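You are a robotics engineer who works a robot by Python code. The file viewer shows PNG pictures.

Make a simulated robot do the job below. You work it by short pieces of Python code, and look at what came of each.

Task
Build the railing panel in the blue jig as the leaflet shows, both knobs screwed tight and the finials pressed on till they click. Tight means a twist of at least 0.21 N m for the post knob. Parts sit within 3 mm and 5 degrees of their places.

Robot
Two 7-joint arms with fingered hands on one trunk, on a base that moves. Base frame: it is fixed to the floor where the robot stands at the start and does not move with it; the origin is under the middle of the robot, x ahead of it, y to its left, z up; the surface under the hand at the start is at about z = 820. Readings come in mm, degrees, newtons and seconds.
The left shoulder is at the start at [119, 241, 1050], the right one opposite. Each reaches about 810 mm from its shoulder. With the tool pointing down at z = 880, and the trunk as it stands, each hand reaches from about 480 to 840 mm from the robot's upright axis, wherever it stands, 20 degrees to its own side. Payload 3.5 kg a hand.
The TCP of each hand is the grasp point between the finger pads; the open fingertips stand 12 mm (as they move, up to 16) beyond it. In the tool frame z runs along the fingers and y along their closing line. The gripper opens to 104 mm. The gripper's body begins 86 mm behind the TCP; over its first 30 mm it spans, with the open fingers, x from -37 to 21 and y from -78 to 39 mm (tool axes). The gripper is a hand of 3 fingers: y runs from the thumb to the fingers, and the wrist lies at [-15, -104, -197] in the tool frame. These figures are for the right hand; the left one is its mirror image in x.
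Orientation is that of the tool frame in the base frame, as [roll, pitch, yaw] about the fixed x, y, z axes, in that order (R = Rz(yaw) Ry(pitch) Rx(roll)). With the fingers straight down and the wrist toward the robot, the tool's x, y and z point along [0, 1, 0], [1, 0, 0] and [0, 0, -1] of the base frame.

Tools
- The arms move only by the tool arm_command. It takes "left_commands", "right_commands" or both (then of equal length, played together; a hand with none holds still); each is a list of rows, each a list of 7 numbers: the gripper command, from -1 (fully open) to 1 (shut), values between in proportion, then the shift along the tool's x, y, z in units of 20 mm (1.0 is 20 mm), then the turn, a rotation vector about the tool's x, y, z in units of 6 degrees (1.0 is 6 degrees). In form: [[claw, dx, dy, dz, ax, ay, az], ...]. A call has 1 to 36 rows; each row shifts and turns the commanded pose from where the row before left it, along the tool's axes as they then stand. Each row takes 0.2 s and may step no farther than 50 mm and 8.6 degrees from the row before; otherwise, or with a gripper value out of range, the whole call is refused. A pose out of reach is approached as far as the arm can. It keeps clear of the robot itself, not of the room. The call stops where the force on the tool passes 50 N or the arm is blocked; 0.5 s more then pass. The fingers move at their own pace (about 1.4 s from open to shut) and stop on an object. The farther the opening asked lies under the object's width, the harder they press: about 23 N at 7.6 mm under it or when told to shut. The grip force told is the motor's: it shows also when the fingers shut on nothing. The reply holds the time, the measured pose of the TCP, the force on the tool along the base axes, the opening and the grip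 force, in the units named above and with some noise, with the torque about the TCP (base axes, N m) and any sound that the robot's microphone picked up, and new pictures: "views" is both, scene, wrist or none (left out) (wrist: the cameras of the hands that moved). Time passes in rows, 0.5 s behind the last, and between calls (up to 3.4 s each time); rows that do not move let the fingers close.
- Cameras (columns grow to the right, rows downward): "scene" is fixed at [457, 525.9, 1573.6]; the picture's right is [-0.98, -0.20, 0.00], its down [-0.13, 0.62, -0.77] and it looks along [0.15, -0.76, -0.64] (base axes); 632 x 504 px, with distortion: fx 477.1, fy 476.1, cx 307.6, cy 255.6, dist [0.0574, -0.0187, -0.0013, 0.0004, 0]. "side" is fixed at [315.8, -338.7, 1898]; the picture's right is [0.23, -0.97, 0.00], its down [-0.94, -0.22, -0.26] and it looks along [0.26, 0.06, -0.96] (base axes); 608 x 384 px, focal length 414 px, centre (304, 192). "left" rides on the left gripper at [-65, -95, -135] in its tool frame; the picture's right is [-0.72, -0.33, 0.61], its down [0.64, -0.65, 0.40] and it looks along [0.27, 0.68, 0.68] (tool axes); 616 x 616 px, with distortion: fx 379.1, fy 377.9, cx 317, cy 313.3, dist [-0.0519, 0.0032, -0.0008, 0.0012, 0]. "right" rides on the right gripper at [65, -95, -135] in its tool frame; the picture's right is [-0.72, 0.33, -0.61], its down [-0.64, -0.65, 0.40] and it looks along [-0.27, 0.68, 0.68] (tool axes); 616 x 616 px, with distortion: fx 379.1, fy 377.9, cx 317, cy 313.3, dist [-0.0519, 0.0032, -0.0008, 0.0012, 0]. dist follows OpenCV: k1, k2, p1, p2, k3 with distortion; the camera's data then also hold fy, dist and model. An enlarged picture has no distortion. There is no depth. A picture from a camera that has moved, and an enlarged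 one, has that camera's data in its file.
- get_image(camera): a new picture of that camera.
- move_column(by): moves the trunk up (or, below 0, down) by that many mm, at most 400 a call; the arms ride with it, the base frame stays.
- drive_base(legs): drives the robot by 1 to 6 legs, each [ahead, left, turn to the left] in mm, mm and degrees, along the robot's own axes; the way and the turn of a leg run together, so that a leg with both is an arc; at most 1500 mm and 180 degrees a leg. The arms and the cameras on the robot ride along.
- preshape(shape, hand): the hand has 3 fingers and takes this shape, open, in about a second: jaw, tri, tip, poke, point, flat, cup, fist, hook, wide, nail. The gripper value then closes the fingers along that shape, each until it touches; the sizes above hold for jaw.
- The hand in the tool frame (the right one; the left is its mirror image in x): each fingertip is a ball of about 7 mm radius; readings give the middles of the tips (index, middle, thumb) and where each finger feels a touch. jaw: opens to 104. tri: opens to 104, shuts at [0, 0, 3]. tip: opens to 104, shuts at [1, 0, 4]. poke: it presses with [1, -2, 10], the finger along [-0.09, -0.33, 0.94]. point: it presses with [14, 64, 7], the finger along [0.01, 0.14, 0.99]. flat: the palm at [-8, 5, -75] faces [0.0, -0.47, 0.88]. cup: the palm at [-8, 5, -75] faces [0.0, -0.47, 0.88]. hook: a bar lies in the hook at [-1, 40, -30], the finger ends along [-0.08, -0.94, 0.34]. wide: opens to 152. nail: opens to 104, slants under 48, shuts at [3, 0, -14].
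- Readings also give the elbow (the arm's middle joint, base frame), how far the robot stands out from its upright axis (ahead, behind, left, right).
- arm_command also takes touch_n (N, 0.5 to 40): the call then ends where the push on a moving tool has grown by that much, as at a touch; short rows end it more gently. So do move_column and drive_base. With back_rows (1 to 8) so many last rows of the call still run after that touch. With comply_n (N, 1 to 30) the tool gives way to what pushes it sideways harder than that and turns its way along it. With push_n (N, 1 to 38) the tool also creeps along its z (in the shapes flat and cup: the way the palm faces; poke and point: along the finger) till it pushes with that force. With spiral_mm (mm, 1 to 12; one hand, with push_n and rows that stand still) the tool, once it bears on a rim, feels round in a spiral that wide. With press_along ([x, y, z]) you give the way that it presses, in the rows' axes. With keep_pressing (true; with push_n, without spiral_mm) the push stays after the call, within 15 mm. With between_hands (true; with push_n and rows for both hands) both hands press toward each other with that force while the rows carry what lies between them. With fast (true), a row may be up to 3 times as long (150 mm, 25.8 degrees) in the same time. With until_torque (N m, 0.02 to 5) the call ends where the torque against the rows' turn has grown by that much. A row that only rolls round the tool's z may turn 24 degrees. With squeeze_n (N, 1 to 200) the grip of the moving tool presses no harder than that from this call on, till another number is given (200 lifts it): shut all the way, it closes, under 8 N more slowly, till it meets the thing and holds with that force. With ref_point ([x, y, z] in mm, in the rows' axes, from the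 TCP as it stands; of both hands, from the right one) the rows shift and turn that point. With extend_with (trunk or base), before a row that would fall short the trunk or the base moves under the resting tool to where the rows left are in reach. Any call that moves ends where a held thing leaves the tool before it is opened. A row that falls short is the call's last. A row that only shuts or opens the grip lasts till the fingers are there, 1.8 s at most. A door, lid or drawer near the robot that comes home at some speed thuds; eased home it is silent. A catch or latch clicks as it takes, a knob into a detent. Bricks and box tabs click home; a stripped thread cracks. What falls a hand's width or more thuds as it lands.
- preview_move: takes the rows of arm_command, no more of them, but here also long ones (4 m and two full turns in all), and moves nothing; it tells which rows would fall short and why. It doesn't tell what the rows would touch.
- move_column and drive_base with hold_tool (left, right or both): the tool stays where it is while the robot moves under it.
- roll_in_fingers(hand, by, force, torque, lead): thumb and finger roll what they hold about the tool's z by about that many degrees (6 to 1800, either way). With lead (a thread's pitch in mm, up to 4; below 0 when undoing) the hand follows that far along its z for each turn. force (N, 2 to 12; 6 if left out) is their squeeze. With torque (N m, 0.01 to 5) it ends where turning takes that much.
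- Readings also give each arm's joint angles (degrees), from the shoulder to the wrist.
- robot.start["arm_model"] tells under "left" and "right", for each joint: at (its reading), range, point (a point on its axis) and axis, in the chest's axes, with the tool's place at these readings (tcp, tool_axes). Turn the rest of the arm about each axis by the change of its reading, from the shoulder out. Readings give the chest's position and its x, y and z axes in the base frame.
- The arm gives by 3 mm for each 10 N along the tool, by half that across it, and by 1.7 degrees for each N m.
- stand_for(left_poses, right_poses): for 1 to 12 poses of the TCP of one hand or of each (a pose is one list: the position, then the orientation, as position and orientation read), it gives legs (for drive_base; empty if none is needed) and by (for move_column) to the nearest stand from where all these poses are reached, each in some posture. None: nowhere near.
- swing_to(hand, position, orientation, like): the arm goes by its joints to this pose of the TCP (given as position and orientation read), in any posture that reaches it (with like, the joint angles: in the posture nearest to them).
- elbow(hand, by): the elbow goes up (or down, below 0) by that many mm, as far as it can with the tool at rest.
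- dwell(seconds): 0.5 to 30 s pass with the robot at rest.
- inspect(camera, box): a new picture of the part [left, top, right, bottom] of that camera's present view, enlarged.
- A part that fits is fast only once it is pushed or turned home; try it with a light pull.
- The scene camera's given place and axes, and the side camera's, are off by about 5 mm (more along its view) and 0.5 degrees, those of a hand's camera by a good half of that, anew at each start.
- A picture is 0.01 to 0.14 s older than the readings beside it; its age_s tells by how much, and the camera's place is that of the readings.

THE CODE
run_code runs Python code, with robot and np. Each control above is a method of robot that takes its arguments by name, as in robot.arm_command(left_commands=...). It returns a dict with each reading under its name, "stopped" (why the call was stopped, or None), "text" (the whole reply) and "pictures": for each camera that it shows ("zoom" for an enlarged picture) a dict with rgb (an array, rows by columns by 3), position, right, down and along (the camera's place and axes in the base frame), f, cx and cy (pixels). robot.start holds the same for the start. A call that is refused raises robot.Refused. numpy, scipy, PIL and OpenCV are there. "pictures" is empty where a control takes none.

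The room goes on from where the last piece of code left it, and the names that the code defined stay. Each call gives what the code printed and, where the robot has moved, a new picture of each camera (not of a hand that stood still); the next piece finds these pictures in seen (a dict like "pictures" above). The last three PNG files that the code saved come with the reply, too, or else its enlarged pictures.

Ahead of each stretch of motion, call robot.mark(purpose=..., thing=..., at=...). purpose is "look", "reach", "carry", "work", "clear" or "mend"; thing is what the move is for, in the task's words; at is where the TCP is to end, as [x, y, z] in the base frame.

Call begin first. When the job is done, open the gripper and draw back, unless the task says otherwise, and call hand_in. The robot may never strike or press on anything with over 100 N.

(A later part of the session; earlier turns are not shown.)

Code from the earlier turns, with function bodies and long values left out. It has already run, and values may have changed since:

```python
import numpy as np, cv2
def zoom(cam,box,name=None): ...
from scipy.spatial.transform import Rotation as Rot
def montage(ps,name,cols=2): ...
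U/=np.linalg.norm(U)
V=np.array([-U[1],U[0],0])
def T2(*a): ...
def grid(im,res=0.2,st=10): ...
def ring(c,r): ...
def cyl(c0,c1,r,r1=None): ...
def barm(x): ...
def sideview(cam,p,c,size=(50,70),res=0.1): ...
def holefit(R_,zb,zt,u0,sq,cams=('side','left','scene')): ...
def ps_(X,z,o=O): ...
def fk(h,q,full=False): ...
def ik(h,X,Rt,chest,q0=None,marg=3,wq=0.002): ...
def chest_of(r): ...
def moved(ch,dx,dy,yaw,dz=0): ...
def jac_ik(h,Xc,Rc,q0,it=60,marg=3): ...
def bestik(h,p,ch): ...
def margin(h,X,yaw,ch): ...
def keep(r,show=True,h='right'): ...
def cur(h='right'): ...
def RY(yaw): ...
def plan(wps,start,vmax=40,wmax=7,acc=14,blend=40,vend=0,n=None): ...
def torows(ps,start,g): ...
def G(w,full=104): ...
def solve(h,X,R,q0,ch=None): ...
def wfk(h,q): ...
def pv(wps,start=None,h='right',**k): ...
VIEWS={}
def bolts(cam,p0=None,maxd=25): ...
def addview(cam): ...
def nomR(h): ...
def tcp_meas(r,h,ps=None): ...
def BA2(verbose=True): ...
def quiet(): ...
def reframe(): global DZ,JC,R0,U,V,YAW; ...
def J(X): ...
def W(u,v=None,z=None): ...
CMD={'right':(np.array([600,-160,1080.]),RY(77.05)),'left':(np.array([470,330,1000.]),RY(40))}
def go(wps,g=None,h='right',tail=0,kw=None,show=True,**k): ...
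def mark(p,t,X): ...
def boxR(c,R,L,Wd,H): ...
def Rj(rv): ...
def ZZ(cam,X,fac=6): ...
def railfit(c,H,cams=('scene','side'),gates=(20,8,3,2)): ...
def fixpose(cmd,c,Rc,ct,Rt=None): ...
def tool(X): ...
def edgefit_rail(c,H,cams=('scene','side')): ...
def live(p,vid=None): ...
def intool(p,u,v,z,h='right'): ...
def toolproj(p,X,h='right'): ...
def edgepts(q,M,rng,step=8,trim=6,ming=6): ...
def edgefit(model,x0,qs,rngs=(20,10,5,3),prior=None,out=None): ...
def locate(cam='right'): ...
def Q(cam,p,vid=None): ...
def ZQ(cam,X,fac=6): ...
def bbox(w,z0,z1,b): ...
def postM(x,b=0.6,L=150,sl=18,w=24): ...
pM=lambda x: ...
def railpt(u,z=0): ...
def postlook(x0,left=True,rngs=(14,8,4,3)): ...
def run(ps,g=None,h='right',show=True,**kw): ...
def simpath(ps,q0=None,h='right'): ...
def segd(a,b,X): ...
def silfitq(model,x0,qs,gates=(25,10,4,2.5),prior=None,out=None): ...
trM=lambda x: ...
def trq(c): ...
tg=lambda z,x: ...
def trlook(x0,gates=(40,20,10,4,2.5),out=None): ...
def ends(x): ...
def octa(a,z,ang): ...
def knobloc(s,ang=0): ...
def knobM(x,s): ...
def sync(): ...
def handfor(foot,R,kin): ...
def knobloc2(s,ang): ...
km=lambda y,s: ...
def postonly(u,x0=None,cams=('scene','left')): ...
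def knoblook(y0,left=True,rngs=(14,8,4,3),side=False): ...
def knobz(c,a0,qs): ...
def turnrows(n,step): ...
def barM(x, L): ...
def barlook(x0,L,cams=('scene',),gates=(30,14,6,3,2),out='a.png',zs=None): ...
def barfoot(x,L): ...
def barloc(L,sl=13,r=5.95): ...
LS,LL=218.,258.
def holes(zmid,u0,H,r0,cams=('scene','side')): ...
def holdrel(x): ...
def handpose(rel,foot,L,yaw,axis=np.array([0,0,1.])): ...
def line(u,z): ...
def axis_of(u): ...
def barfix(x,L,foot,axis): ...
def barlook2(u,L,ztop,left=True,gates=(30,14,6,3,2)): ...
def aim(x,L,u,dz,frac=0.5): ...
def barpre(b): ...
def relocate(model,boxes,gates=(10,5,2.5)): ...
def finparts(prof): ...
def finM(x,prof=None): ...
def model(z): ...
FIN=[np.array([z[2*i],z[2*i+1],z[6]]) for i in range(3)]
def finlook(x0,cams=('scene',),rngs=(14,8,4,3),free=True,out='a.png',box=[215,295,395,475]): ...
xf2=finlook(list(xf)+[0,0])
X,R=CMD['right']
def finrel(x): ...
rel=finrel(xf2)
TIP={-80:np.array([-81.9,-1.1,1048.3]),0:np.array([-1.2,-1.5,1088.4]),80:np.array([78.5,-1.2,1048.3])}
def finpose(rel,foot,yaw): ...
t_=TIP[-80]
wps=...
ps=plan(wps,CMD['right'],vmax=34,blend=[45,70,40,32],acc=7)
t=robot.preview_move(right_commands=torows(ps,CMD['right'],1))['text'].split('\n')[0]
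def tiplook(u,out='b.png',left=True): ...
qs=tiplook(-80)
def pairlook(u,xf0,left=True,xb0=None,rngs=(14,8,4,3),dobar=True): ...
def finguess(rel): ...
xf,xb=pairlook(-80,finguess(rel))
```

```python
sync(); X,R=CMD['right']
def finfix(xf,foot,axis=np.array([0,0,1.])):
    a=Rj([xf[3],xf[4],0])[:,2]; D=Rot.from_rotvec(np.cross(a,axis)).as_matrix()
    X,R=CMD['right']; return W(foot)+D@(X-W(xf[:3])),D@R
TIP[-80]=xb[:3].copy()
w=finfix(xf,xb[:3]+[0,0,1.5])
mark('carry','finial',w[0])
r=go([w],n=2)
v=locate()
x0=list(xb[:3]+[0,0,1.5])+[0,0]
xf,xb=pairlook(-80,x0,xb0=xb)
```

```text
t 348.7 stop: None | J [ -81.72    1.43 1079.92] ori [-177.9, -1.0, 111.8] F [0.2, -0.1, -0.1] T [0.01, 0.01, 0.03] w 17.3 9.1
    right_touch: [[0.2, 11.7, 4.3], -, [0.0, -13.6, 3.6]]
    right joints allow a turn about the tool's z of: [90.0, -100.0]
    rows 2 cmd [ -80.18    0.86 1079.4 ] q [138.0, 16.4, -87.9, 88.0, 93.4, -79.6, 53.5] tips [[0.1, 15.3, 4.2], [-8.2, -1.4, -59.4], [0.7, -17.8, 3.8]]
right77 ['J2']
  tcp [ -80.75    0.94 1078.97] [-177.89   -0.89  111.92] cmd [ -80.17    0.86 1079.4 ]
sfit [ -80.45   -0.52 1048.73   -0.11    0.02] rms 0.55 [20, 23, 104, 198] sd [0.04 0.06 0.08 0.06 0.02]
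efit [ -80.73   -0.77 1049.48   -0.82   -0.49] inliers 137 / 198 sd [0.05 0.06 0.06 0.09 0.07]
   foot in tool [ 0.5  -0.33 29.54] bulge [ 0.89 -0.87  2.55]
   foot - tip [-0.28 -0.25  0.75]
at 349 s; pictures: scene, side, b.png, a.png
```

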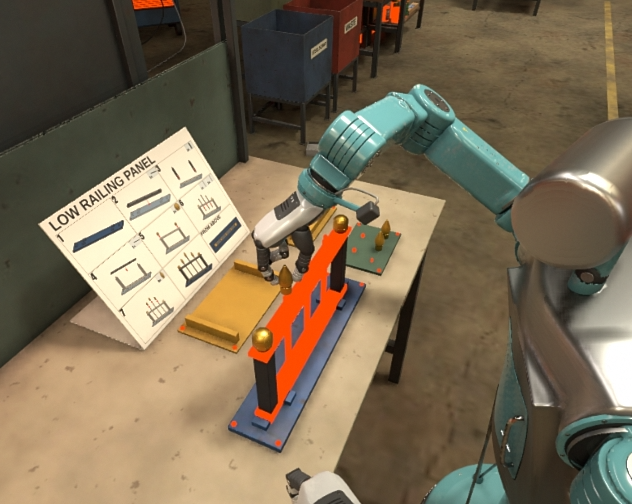

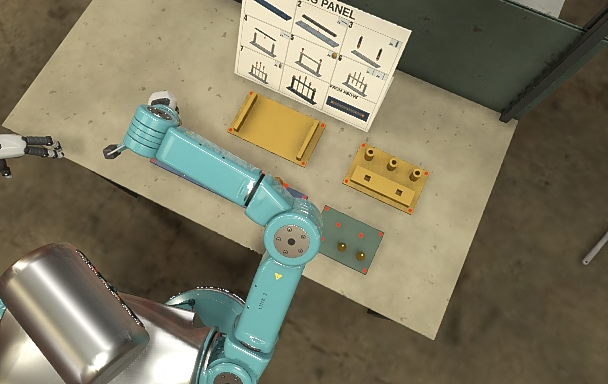

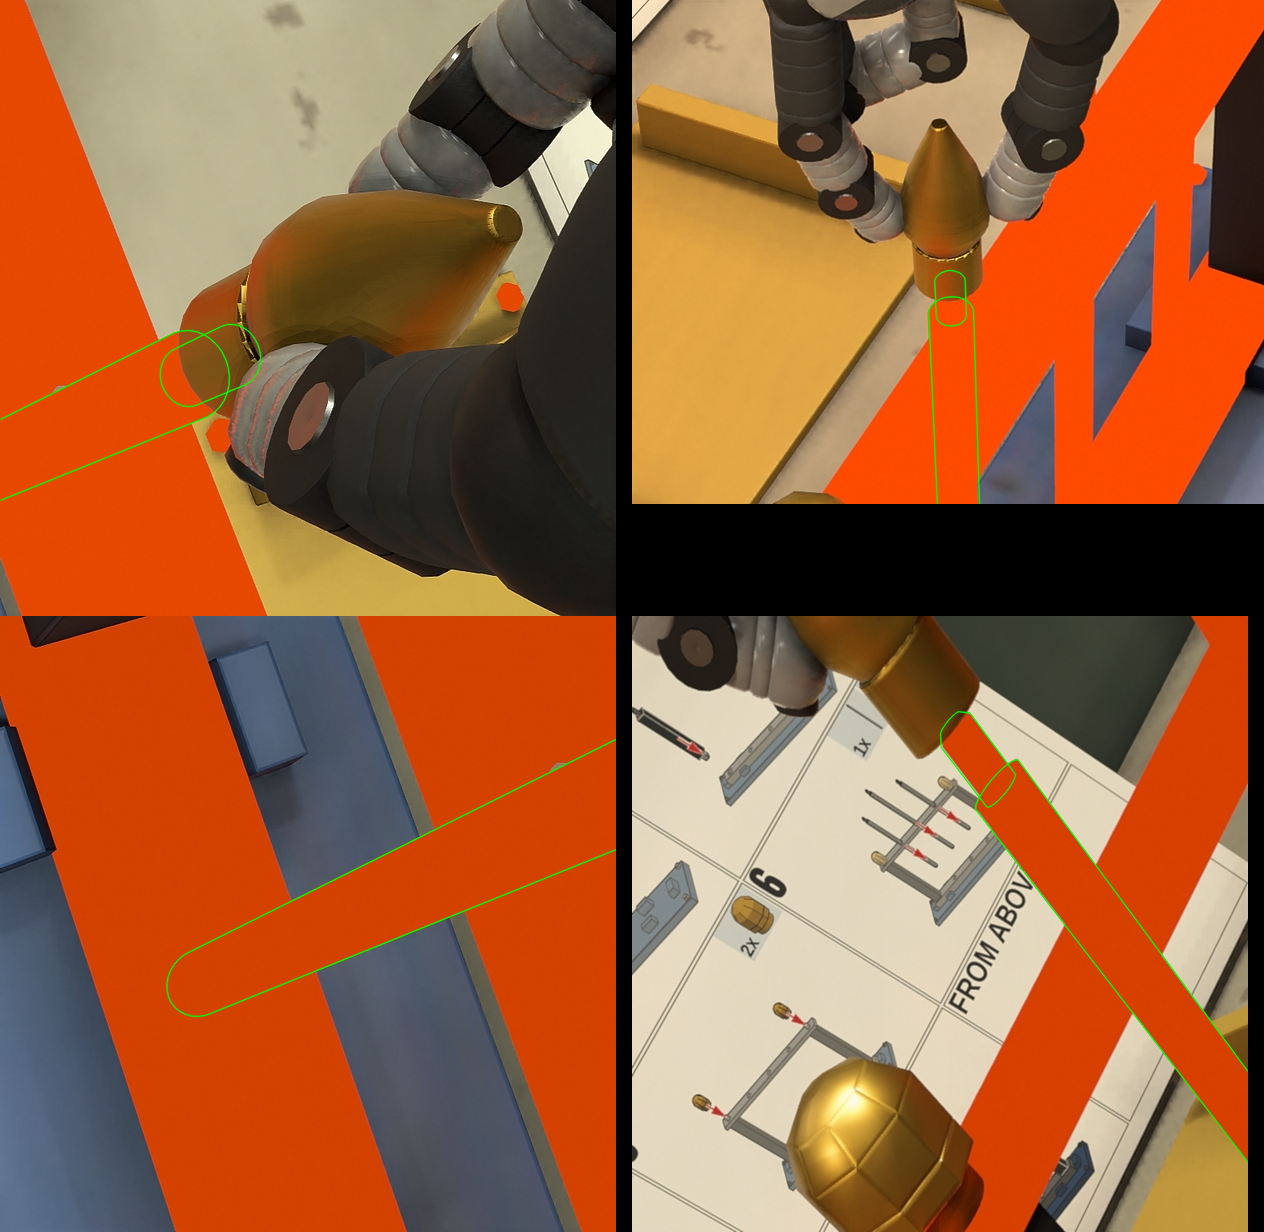

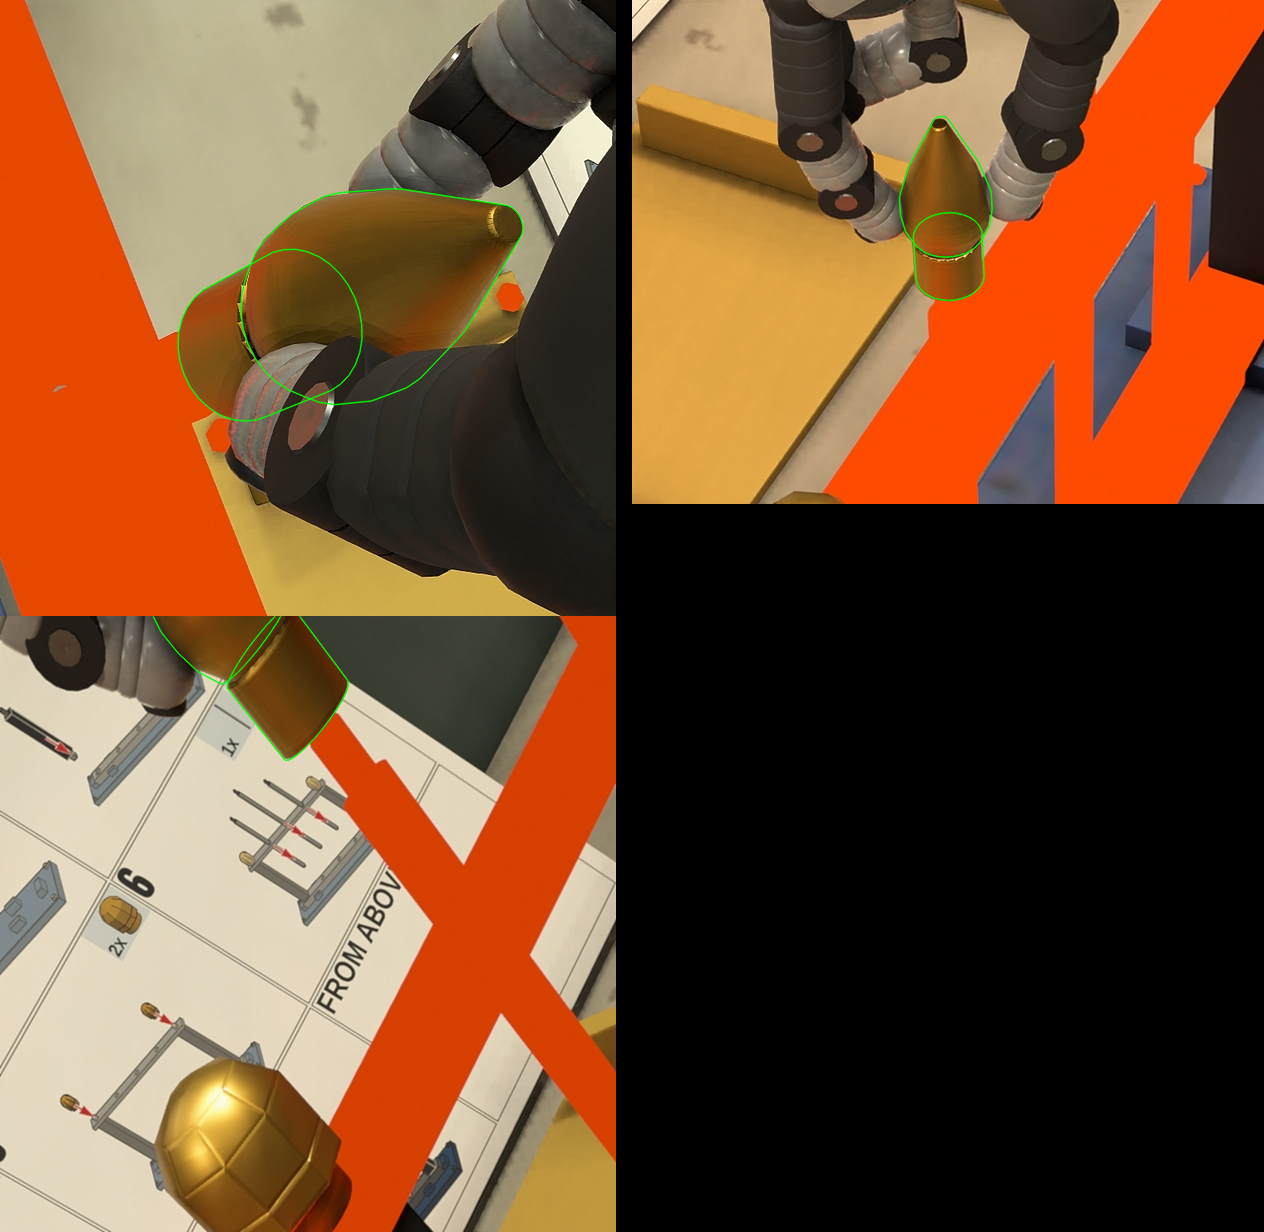

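```python
sync(); X,R=CMD['right']
X1=X+[0,0,-15]+W(0.2,0.1,0)-W(0,0,0)
mark('work','finial',X1)
r=go([(X1,R)],vmax=2.2,acc=2,kw=dict(touch_n=4))
v=locate()
rel=(np.array([0.5,-0.2,29.5]),np.array([0.014,-0.025,-1.]))
xf,_=pairlook(-80,finguess(rel),dobar=False)
```

```text
t 351.3 stop: stopped in row 8 (right hand): the force on the tool changed by as much as was asked; the commanded pose now lies on the row's line, as far along as the tool got | J [ -82.63    1.43 1066.52] ori [-178.1, -0.7, 111.7] F [0.1, 0.4, 1.1] T [-0.02, -0.03, 0.0] w 17.6 9.3
    right_touch: [[-0.4, 11.0, 3.9], -, [1.2, -13.1, 2.6]]
    right joints allow a turn about the tool's z of: [90.0, -100.0]
    stopped in row 8 (right hand): the force on the tool changed by as much as was asked; the commanded pose now lies on the row's line, as far along as the tool got
    rows 8 cmd [ -82.63    1.43 1066.52] q [136.8, 17.0, -88.4, 90.0, 92.0, -78.6, 54.8] tips [[0.1, 15.3, 4.2], [-8.2, -1.4, -59.4], [0.0, -18.7, 2.9]]
right78 ['J2']
  tcp [ -80.63    0.65 1066.14] [-177.99   -0.77  111.82] cmd [ -82.63    1.42 1066.53]
efit [ -80.75   -1.09 1036.9    -1.46   -0.06] inliers 130 / 209 sd [0.04 0.06 0.08 0.11 0.06]
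   foot in tool [ 0.7  -0.34 29.27] bulge [ 0.69 -0.7   2.28]
at 351 s; pictures: scene, right, side, a.png
```

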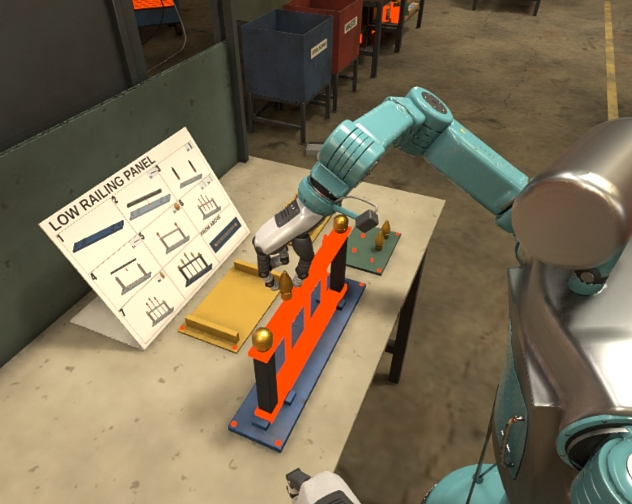

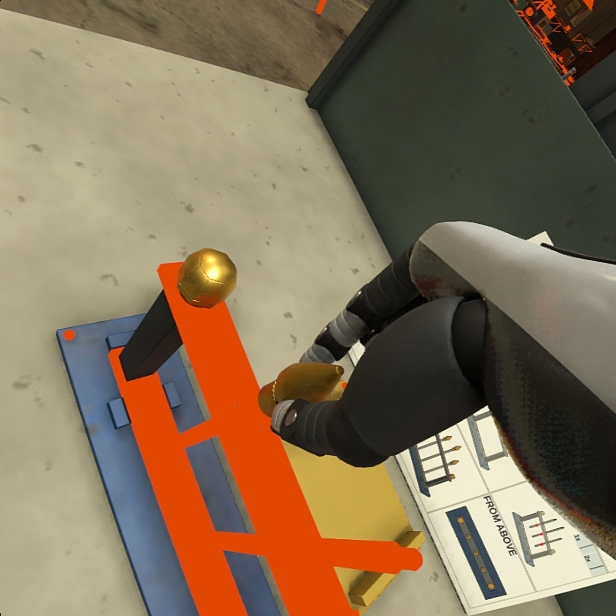

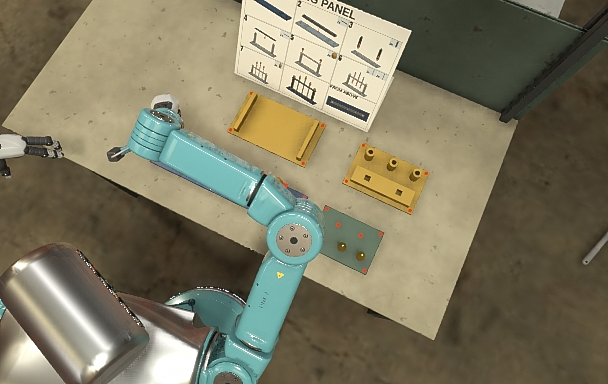

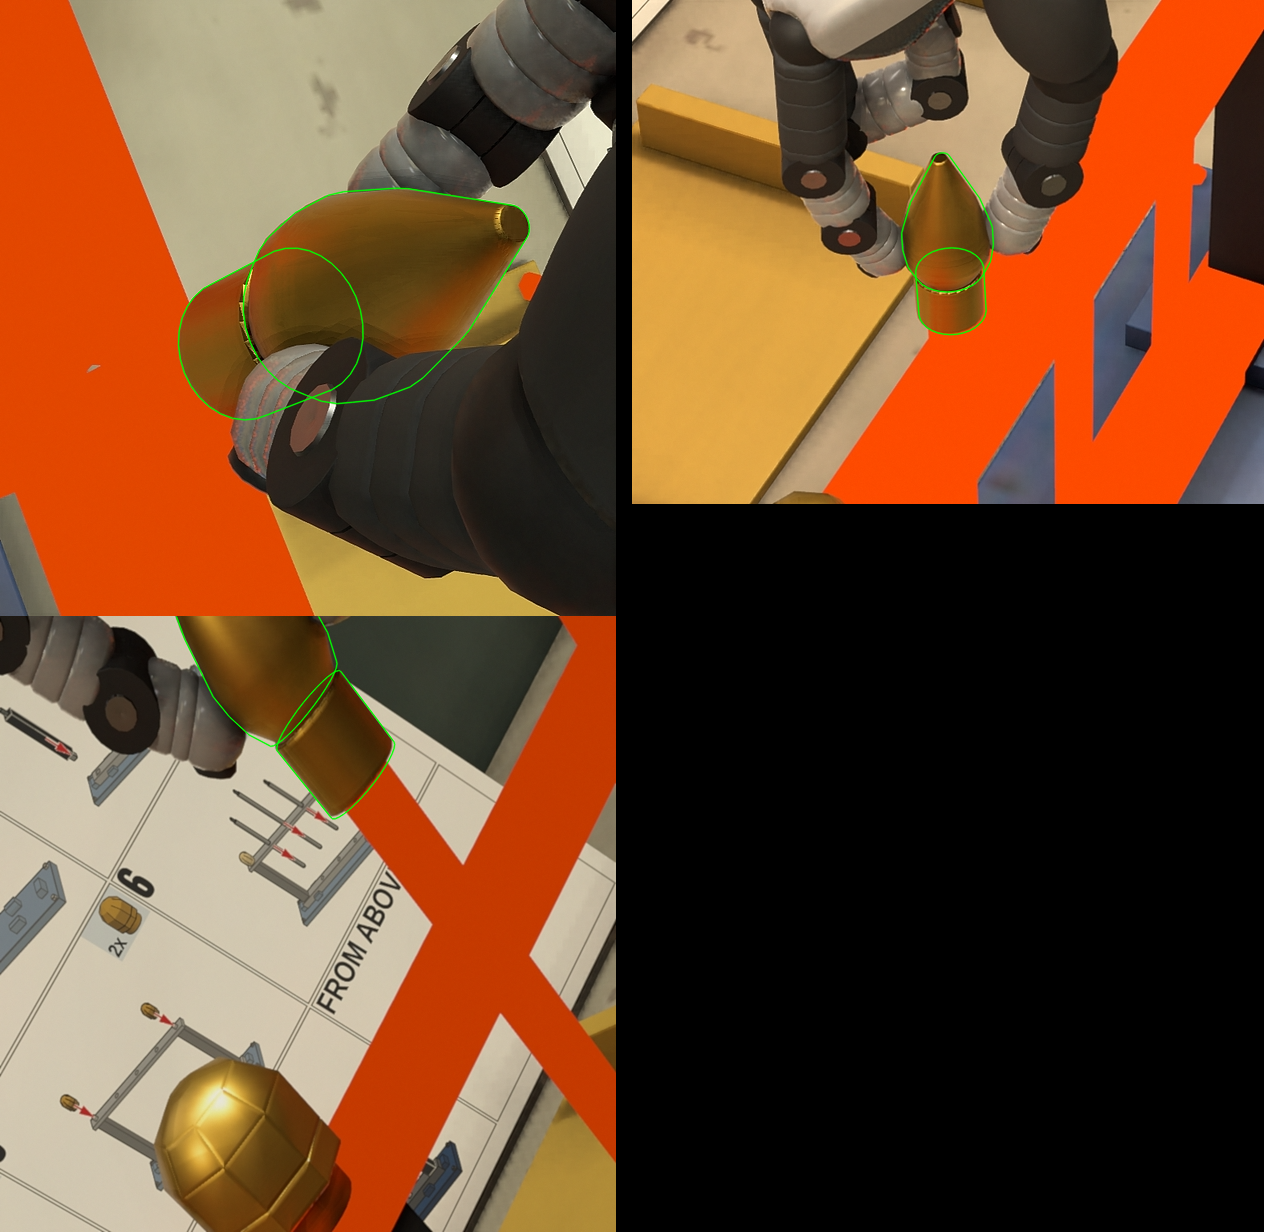

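```python
sync(); X,R=CMD['right']
mark('work','finial',X+[0,0,-2])
pa=[round(float(a),4) for a in R.T@np.array([0,0,-1.])]
r=keep(robot.arm_command(right_commands=[[1,0,0,0,0,0,0]]*8,push_n=15,press_along=pa,squeeze_n=16))
print(r['right_fingertips'])
v=locate()
xf,_=pairlook(-80,finguess(rel),dobar=False)
```

```text
t 353.2 stop: None | J [ -82.54    1.95 1063.33] ori [-178.5, -1.0, 111.9] F [-0.5, -0.4, 13.8] T [0.02, -0.03, -0.02] w 18.1 15.8
    left_mean force: [-0.1, -0.01, -0.1]
    right_mean force: [0.12, 0.06, 10.85]
    right_touch: [[1.5, 10.1, 4.2], -, [0.6, -12.6, 2.4]]
    right joints allow a turn about the tool's z of: [100.0, -110.0]
    heard: snap
[[0.7, 13.5, 4.3], [-7.8, -1.3, -57.3], [-0.2, -18.0, 1.3]]
right79 ['J2']
  tcp [ -80.82    0.64 1062.89] [-178.47   -0.97  111.93] cmd [ -80.63    0.65 1066.14]
efit [ -81.11   -0.56 1035.61    0.35    0.03] inliers 164 / 218 sd [0.05 0.08 0.07 0.13 0.08]
   foot in tool [ 0.46 -0.09 27.3 ] bulge [ 1.   -0.95  0.32]
at 353 s; pictures: scene, side, a.png
```

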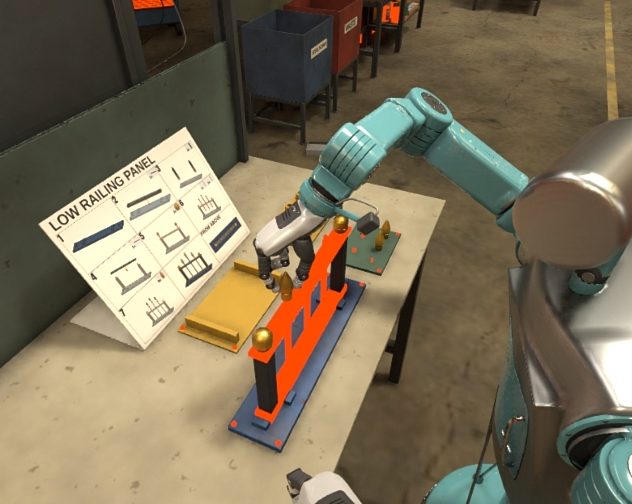

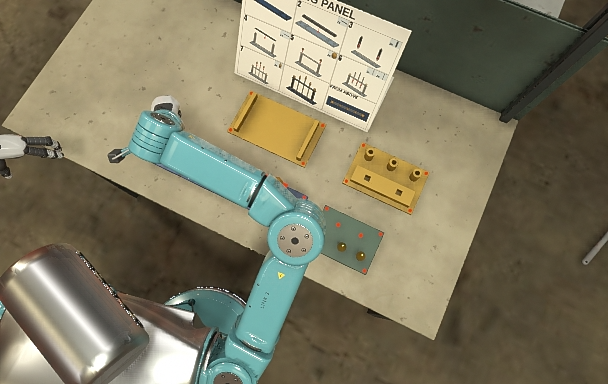

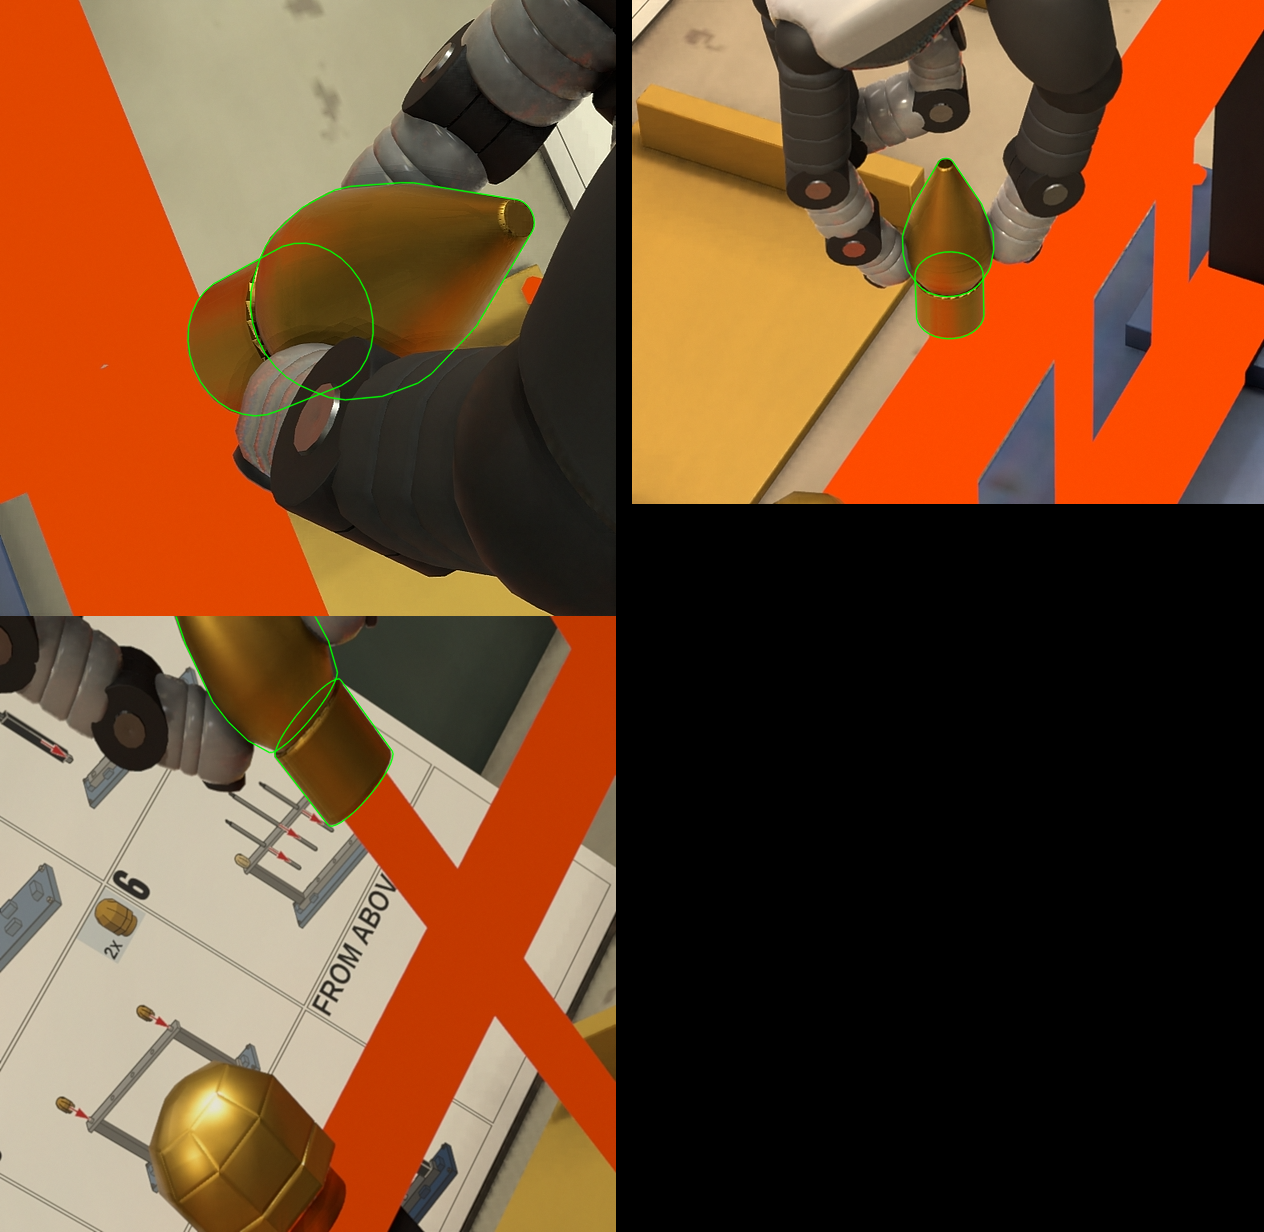

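```python
sync(); X,R=CMD['right']
mark('work','finial',X+[0,0,6])
ps=plan([(X+[0,0,6.5],R)],CMD['right'],n=3)
r=run(ps+[ps[-1]]*3,touch_n=22,squeeze_n=12)
v=locate()
xf,_=pairlook(-80,finguess((np.array([0.5,-0.1,28.]),np.array([0.02,-0.03,-1.]))),dobar=False)
```

```text
t 354.6 stop: None | J [ -81.92    1.48 1065.14] ori [-178.2, -0.6, 112.3] F [0.1, 0.5, 3.8] T [0.02, -0.03, 0.0] w 17.0 12.2
    left_mean force: [0.22, -0.11, -0.37]
    right_mean force: [0.41, 0.33, 4.72]
    right_touch: [[0.2, 10.8, 4.7], -, [0.6, -12.9, 2.1]]
    right joints allow a turn about the tool's z of: [90.0, -100.0]
    rows 6 cmd [ -80.82    0.64 1069.39] q [136.4, 17.0, -88.1, 90.3, 91.5, -78.7, 54.7] tips [[-0.5, 13.9, 4.0], [-7.6, -2.0, -58.7], [-0.1, -18.5, 2.9]]
right80 ['J2']
  tcp [ -81.04    0.63 1064.09] [-178.11   -0.62  112.35] cmd [ -80.81    0.64 1069.39]
efit [ -80.57   -0.71 1035.63    0.25    0.1 ] inliers 165 / 222 sd [0.04 0.06 0.07 0.12 0.06]
   foot in tool [ 0.08 -0.43 28.49] bulge [ 0.4  -1.44  1.51]
at 355 s; pictures: scene, side, a.png
```

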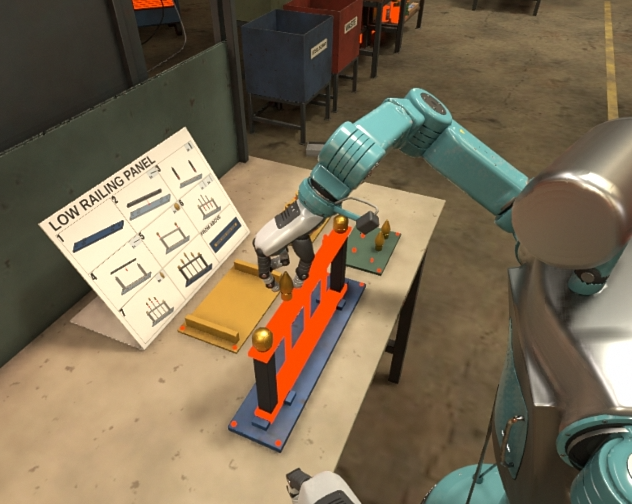

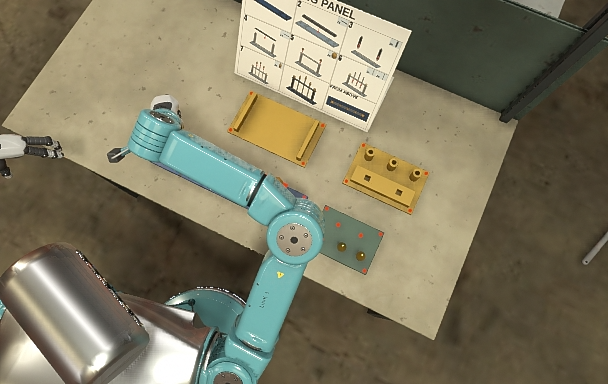

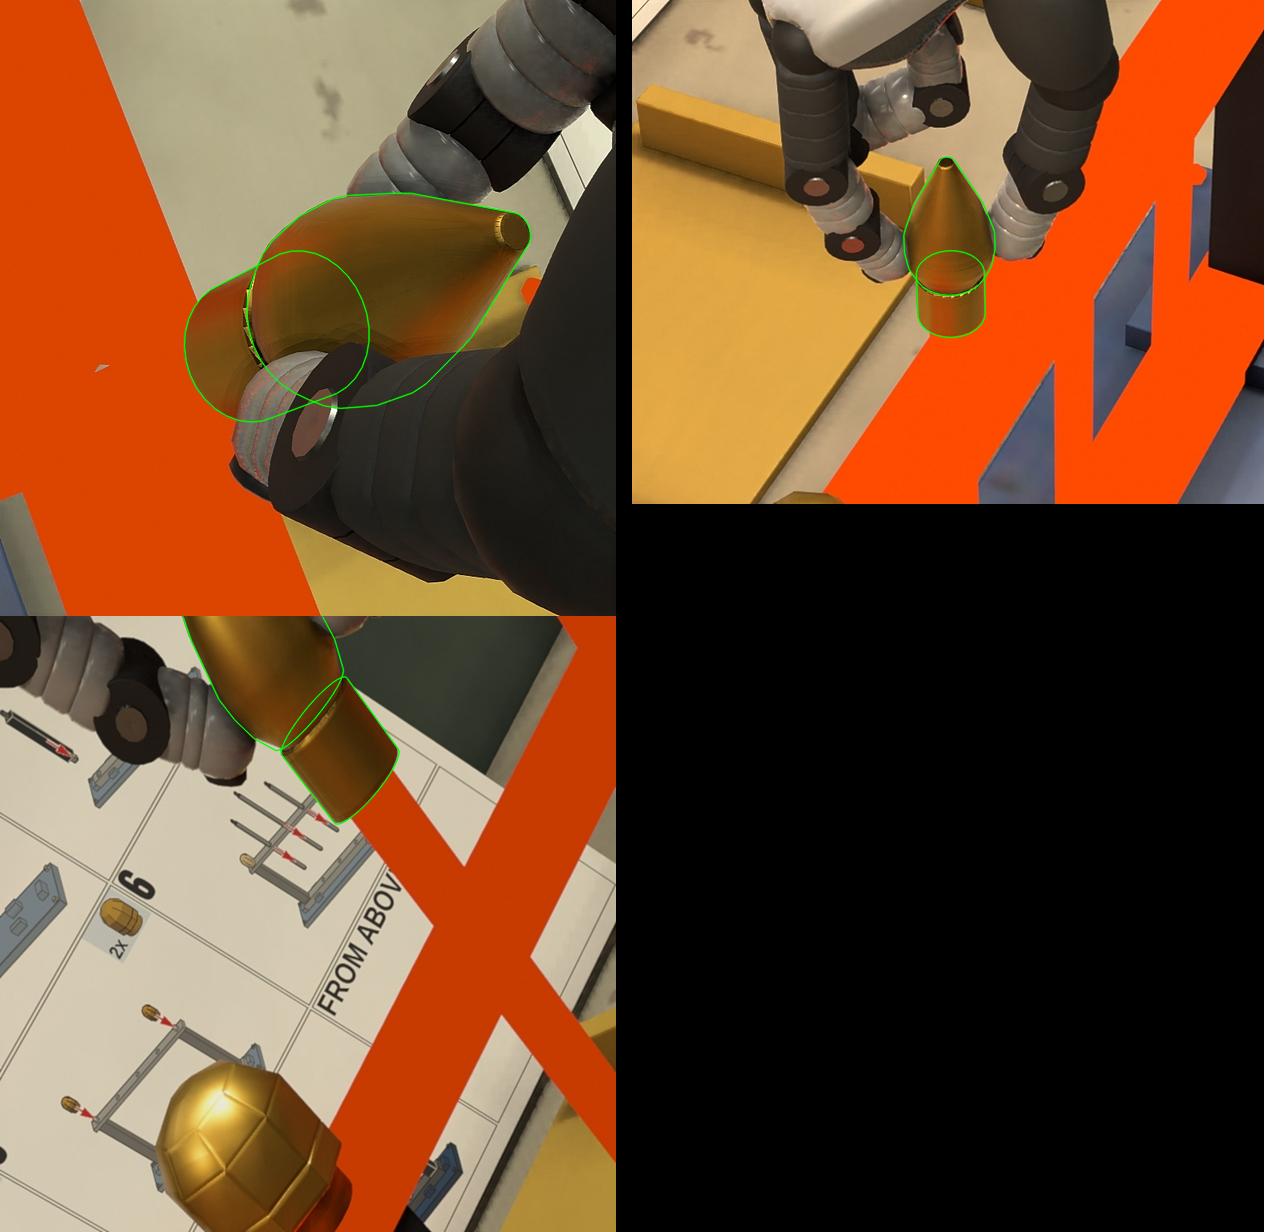

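```python
X,R=CMD['right']
mark('work','finial',VIEWS[v]['tcp'][0]+[0,0,4])
ps=plan([(X+[0,0,7.0],R)],CMD['right'],n=3)
r=run(ps+[ps[-1]]*3,touch_n=12)
v=locate()
xf,_=pairlook(-80,finguess((np.array([0.3,-0.3,29.3]),np.array([0.02,-0.03,-1.]))),dobar=False)
```

```text
t 356.0 stop: None | J [ -81.47    1.78 1068.94] ori [-177.9, -0.6, 112.4] F [1.2, -0.8, -2.3] T [0.01, -0.01, -0.02] w 16.4 11.5
    left_mean force: [0.17, -0.28, 0.29]
    right_mean force: [0.33, -0.09, -3.11]
    right_touch: [[-0.2, 10.4, 4.2], -, [1.3, -13.3, 3.5]]
    right joints allow a turn about the tool's z of: [90.0, -100.0]
    rows 6 cmd [ -80.81    0.64 1076.39] q [136.7, 16.8, -87.7, 89.6, 91.9, -79.3, 54.1] tips [[-0.5, 13.9, 4.0], [-7.6, -2.0, -58.7], [0.3, -17.3, 2.1]]
right81 ['J2']
  tcp [ -80.66    1.21 1068.3 ] [-177.88   -0.59  112.43] cmd [ -80.82    0.64 1076.38]
efit [ -80.53   -0.34 1038.48    0.04   -0.01] inliers 141 / 195 sd [0.05 0.06 0.06 0.09 0.08]
   foot in tool [ 0.48 -0.23 29.86] bulge [ 0.78 -1.24  2.88]
at 356 s; pictures: scene, right, side, a.png
```

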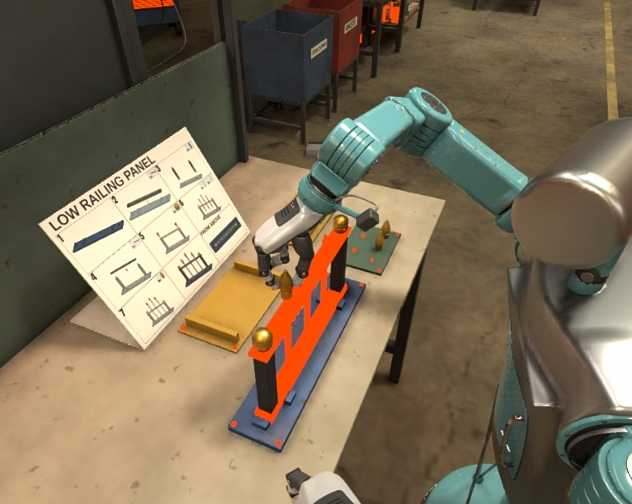

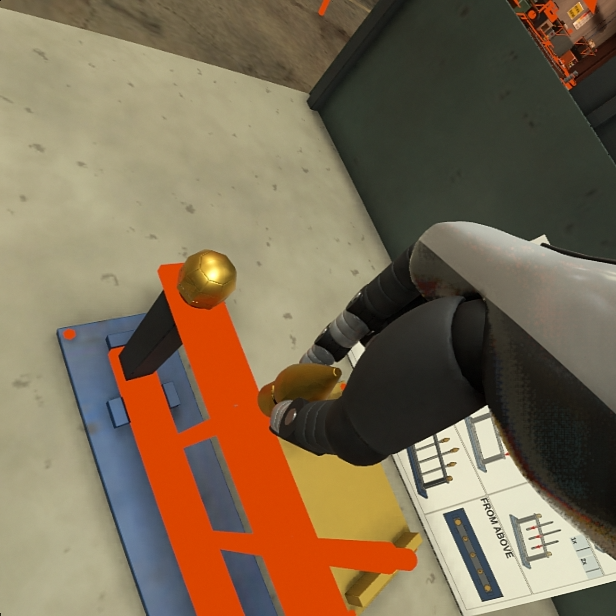

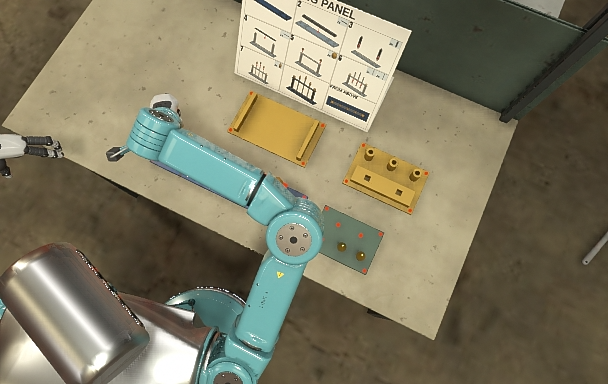

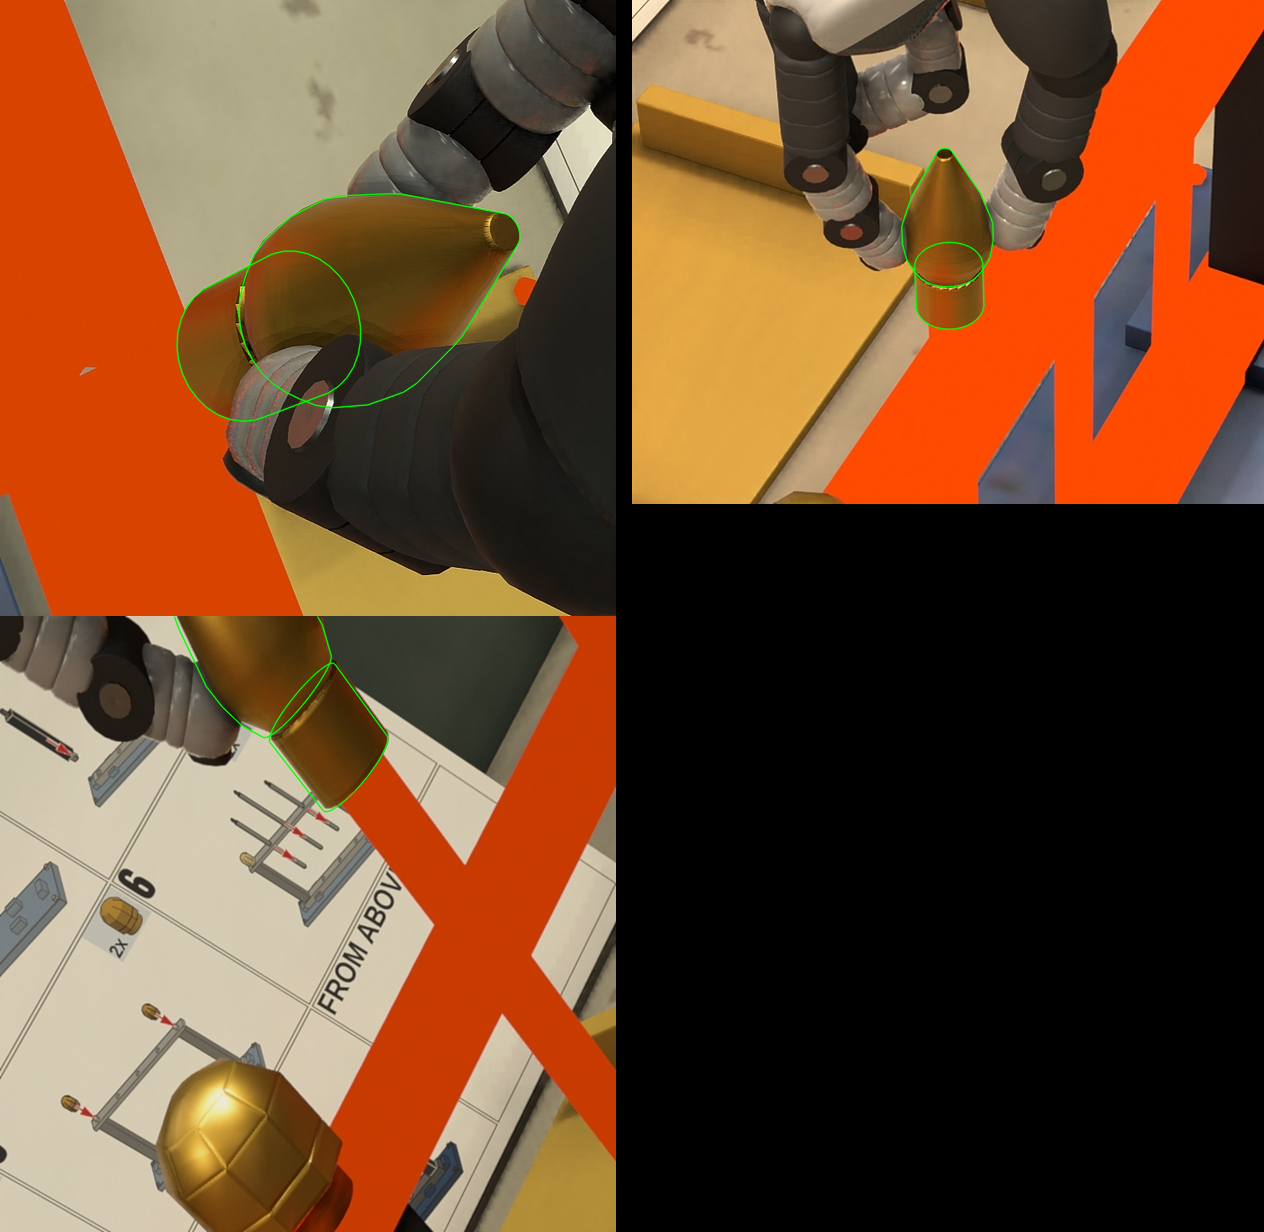

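```python
sync(); X,R=CMD['right']
mark('work','finial',X+[0,0,-3.5])
r=go([(X+[0,0,-4.5],R)],n=2)
X,R=X+[0,0,-3.3],R; CMD['right']=(X,R)
def toFin(i,yaw,ztop,via_u):
    X,R=CMD['right']; Rf=RY(yaw); f=FIN[i]
    Tf=W(f[0],f[1],f[2]+30.3)-Rf@np.array([0.4,-0.6,0])
    j=J(X)
    wps=[(W(j[0],j[1],ztop),R),(W(via_u,-22,ztop),RY(112+(yaw-112)*0.6)),(W(f[0]-12,f[1]+1,1030),RY(yaw-1)),(Tf+[0,0,90],Rf),(Tf+[0,0,14],Rf)]
    return plan(wps,CMD['right'],vmax=38,blend=[22,70,70,30],acc=9),Tf,Rf
ps,Tf,Rf=toFin(1,128,1130,200)
for p in ps: print(J(p[0]))
t=robot.preview_move(right_commands=torows(ps,CMD['right'],G(44)))['text'].split('\n')[0]; print(t)
for q,e in simpath(ps)[::3]: print('    ',np.round(q),np.round(e,2))
```

```text
t 356.7 stop: None | J [ -80.49    2.42 1064.63] ori [-178.0, -0.7, 112.4] F [0.5, 0.3, -0.2] T [-0.01, -0.03, 0.0] w 16.5 12.5
    right_touch: [[0.7, 10.4, 4.3], -, [1.0, -13.3, 2.6]]
    right joints allow a turn about the tool's z of: [90.0, -100.0]
    rows 2 cmd [ -80.66    1.21 1063.8 ] q [136.3, 16.9, -87.8, 90.1, 91.5, -79.0, 54.5] tips [[-0.5, 13.9, 4.0], [-7.6, -2.0, -58.7], [0.3, -17.3, 2.1]]
[ -80.66    1.21 1070.22]
[ -80.66    1.21 1083.88]
[ -80.66    1.21 1106.  ]
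[ -65.77   -0.02 1129.3 ]
[ -29.34   -3.04 1130.  ]
[   7.39   -6.07 1130.  ]
[  44.11   -9.11 1130.  ]
[  80.84  -12.15 1130.  ]
[ 117.56  -15.18 1130.  ]
[ 154.24  -18.23 1128.72]
[ 190.23  -21.3  1121.7 ]
[ 224.42  -24.29 1108.42]
[ 255.84  -27.13 1089.46]
[ 285.55  -29.86 1067.83]
[ 313.22  -32.36 1043.69]
[ 335.11  -34.23 1014.26]
[345.02 -34.85 979.03]
[348.79 -34.95 942.63]
[349.56 -34.97 912.06]
[349.56 -34.97 889.94]
[349.56 -34.97 876.28]
[349.56 -34.97 871.06]
every row is in reach
     [137.  17. -88.  90.  92. -79.  54.] 0.04
     [141.  17. -84.  82.  97. -85.  47.] 0.0
     [141.  37. -81. 100. 101. -87.  41.] 0.01
     [141.  56. -77. 107. 106. -90.  28.] 0.01
     [137.  76. -75. 113. 110. -90.  11.] 0.01
     [130.  94. -79. 116. 112. -85.  -9.] 0.01
     [122. 104. -91. 122. 106. -69. -20.] 0.0
     [119. 105. -97. 123. 103. -62. -22.] 0.0
at 357 s; pictures: scene, right, side
```

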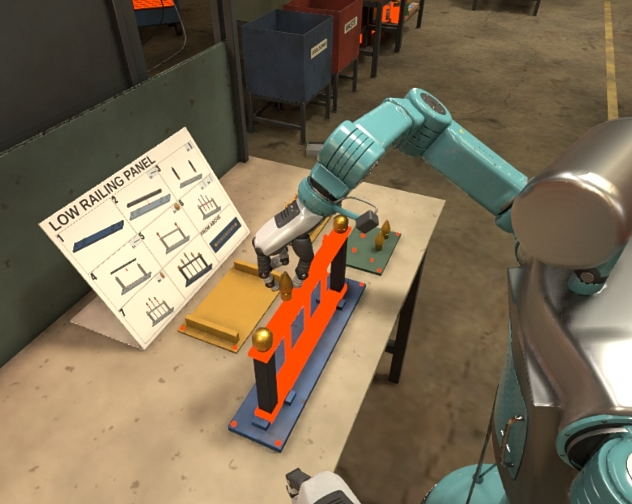

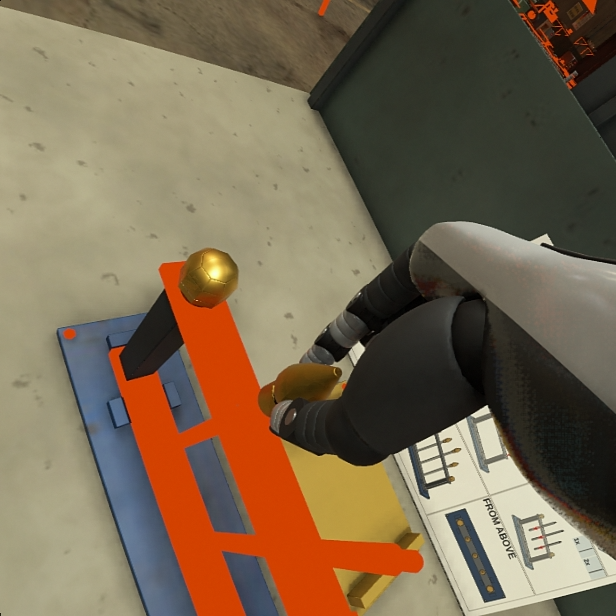

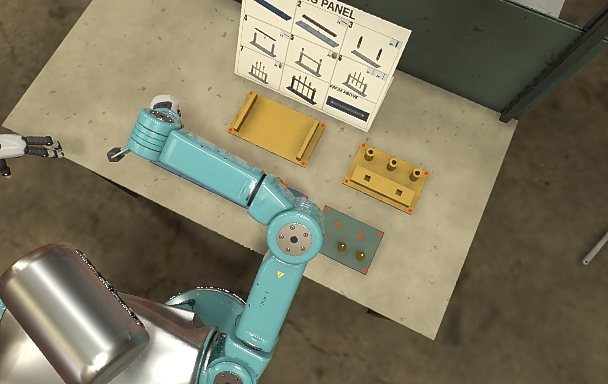

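```python
mark('clear','finial',X+[0,0,60])
r=run([CMD['right']],g=G(44),show=False); print(r['right_width'],r['right_force'],r.get('right_touch'))
mark('reach','finial',ps[-1][0])
r=run(ps,g=G(44))
v=locate()
xf=finlook(FIN[1])
```

```text
43.6 [0.4, 0.2, 0.3] None
t 362.8 stop: None | J [346.49 -37.41 870.23] ori [179.9, 0.1, 127.9] F [0.4, -0.4, -0.4] T [0.0, 0.01, -0.04] w 44.0 0.2
    right joints allow a turn about the tool's z of: [60.0, -170.0]
    rows 22 cmd [349.56 -34.97 871.06] q [117.5, 105.4, -95.9, 124.3, 103.2, -61.0, -21.6] tips [[-0.9, 29.2, 3.7], [-9.4, -3.9, -47.2], [-0.1, -29.8, 2.7]]
right82 ['J3', 'J4', 'R4', 'S4', 'G1', 'G2', 'G3', 'G4']
  tcp [348.71 -37.56 869.81] [179.97   0.09 127.89] cmd [349.56 -34.96 871.04]
efit [350.03 -35.97 826.92] inliers 128 / 149 sd [0.04 0.07 0.09]
   foot [350.03 -35.97 826.92] in tool: foot [-2.   -0.05 42.9 ] bulge [-2.04 -0.03 15.9 ]
at 363 s; pictures: scene, right, side, a.png
```

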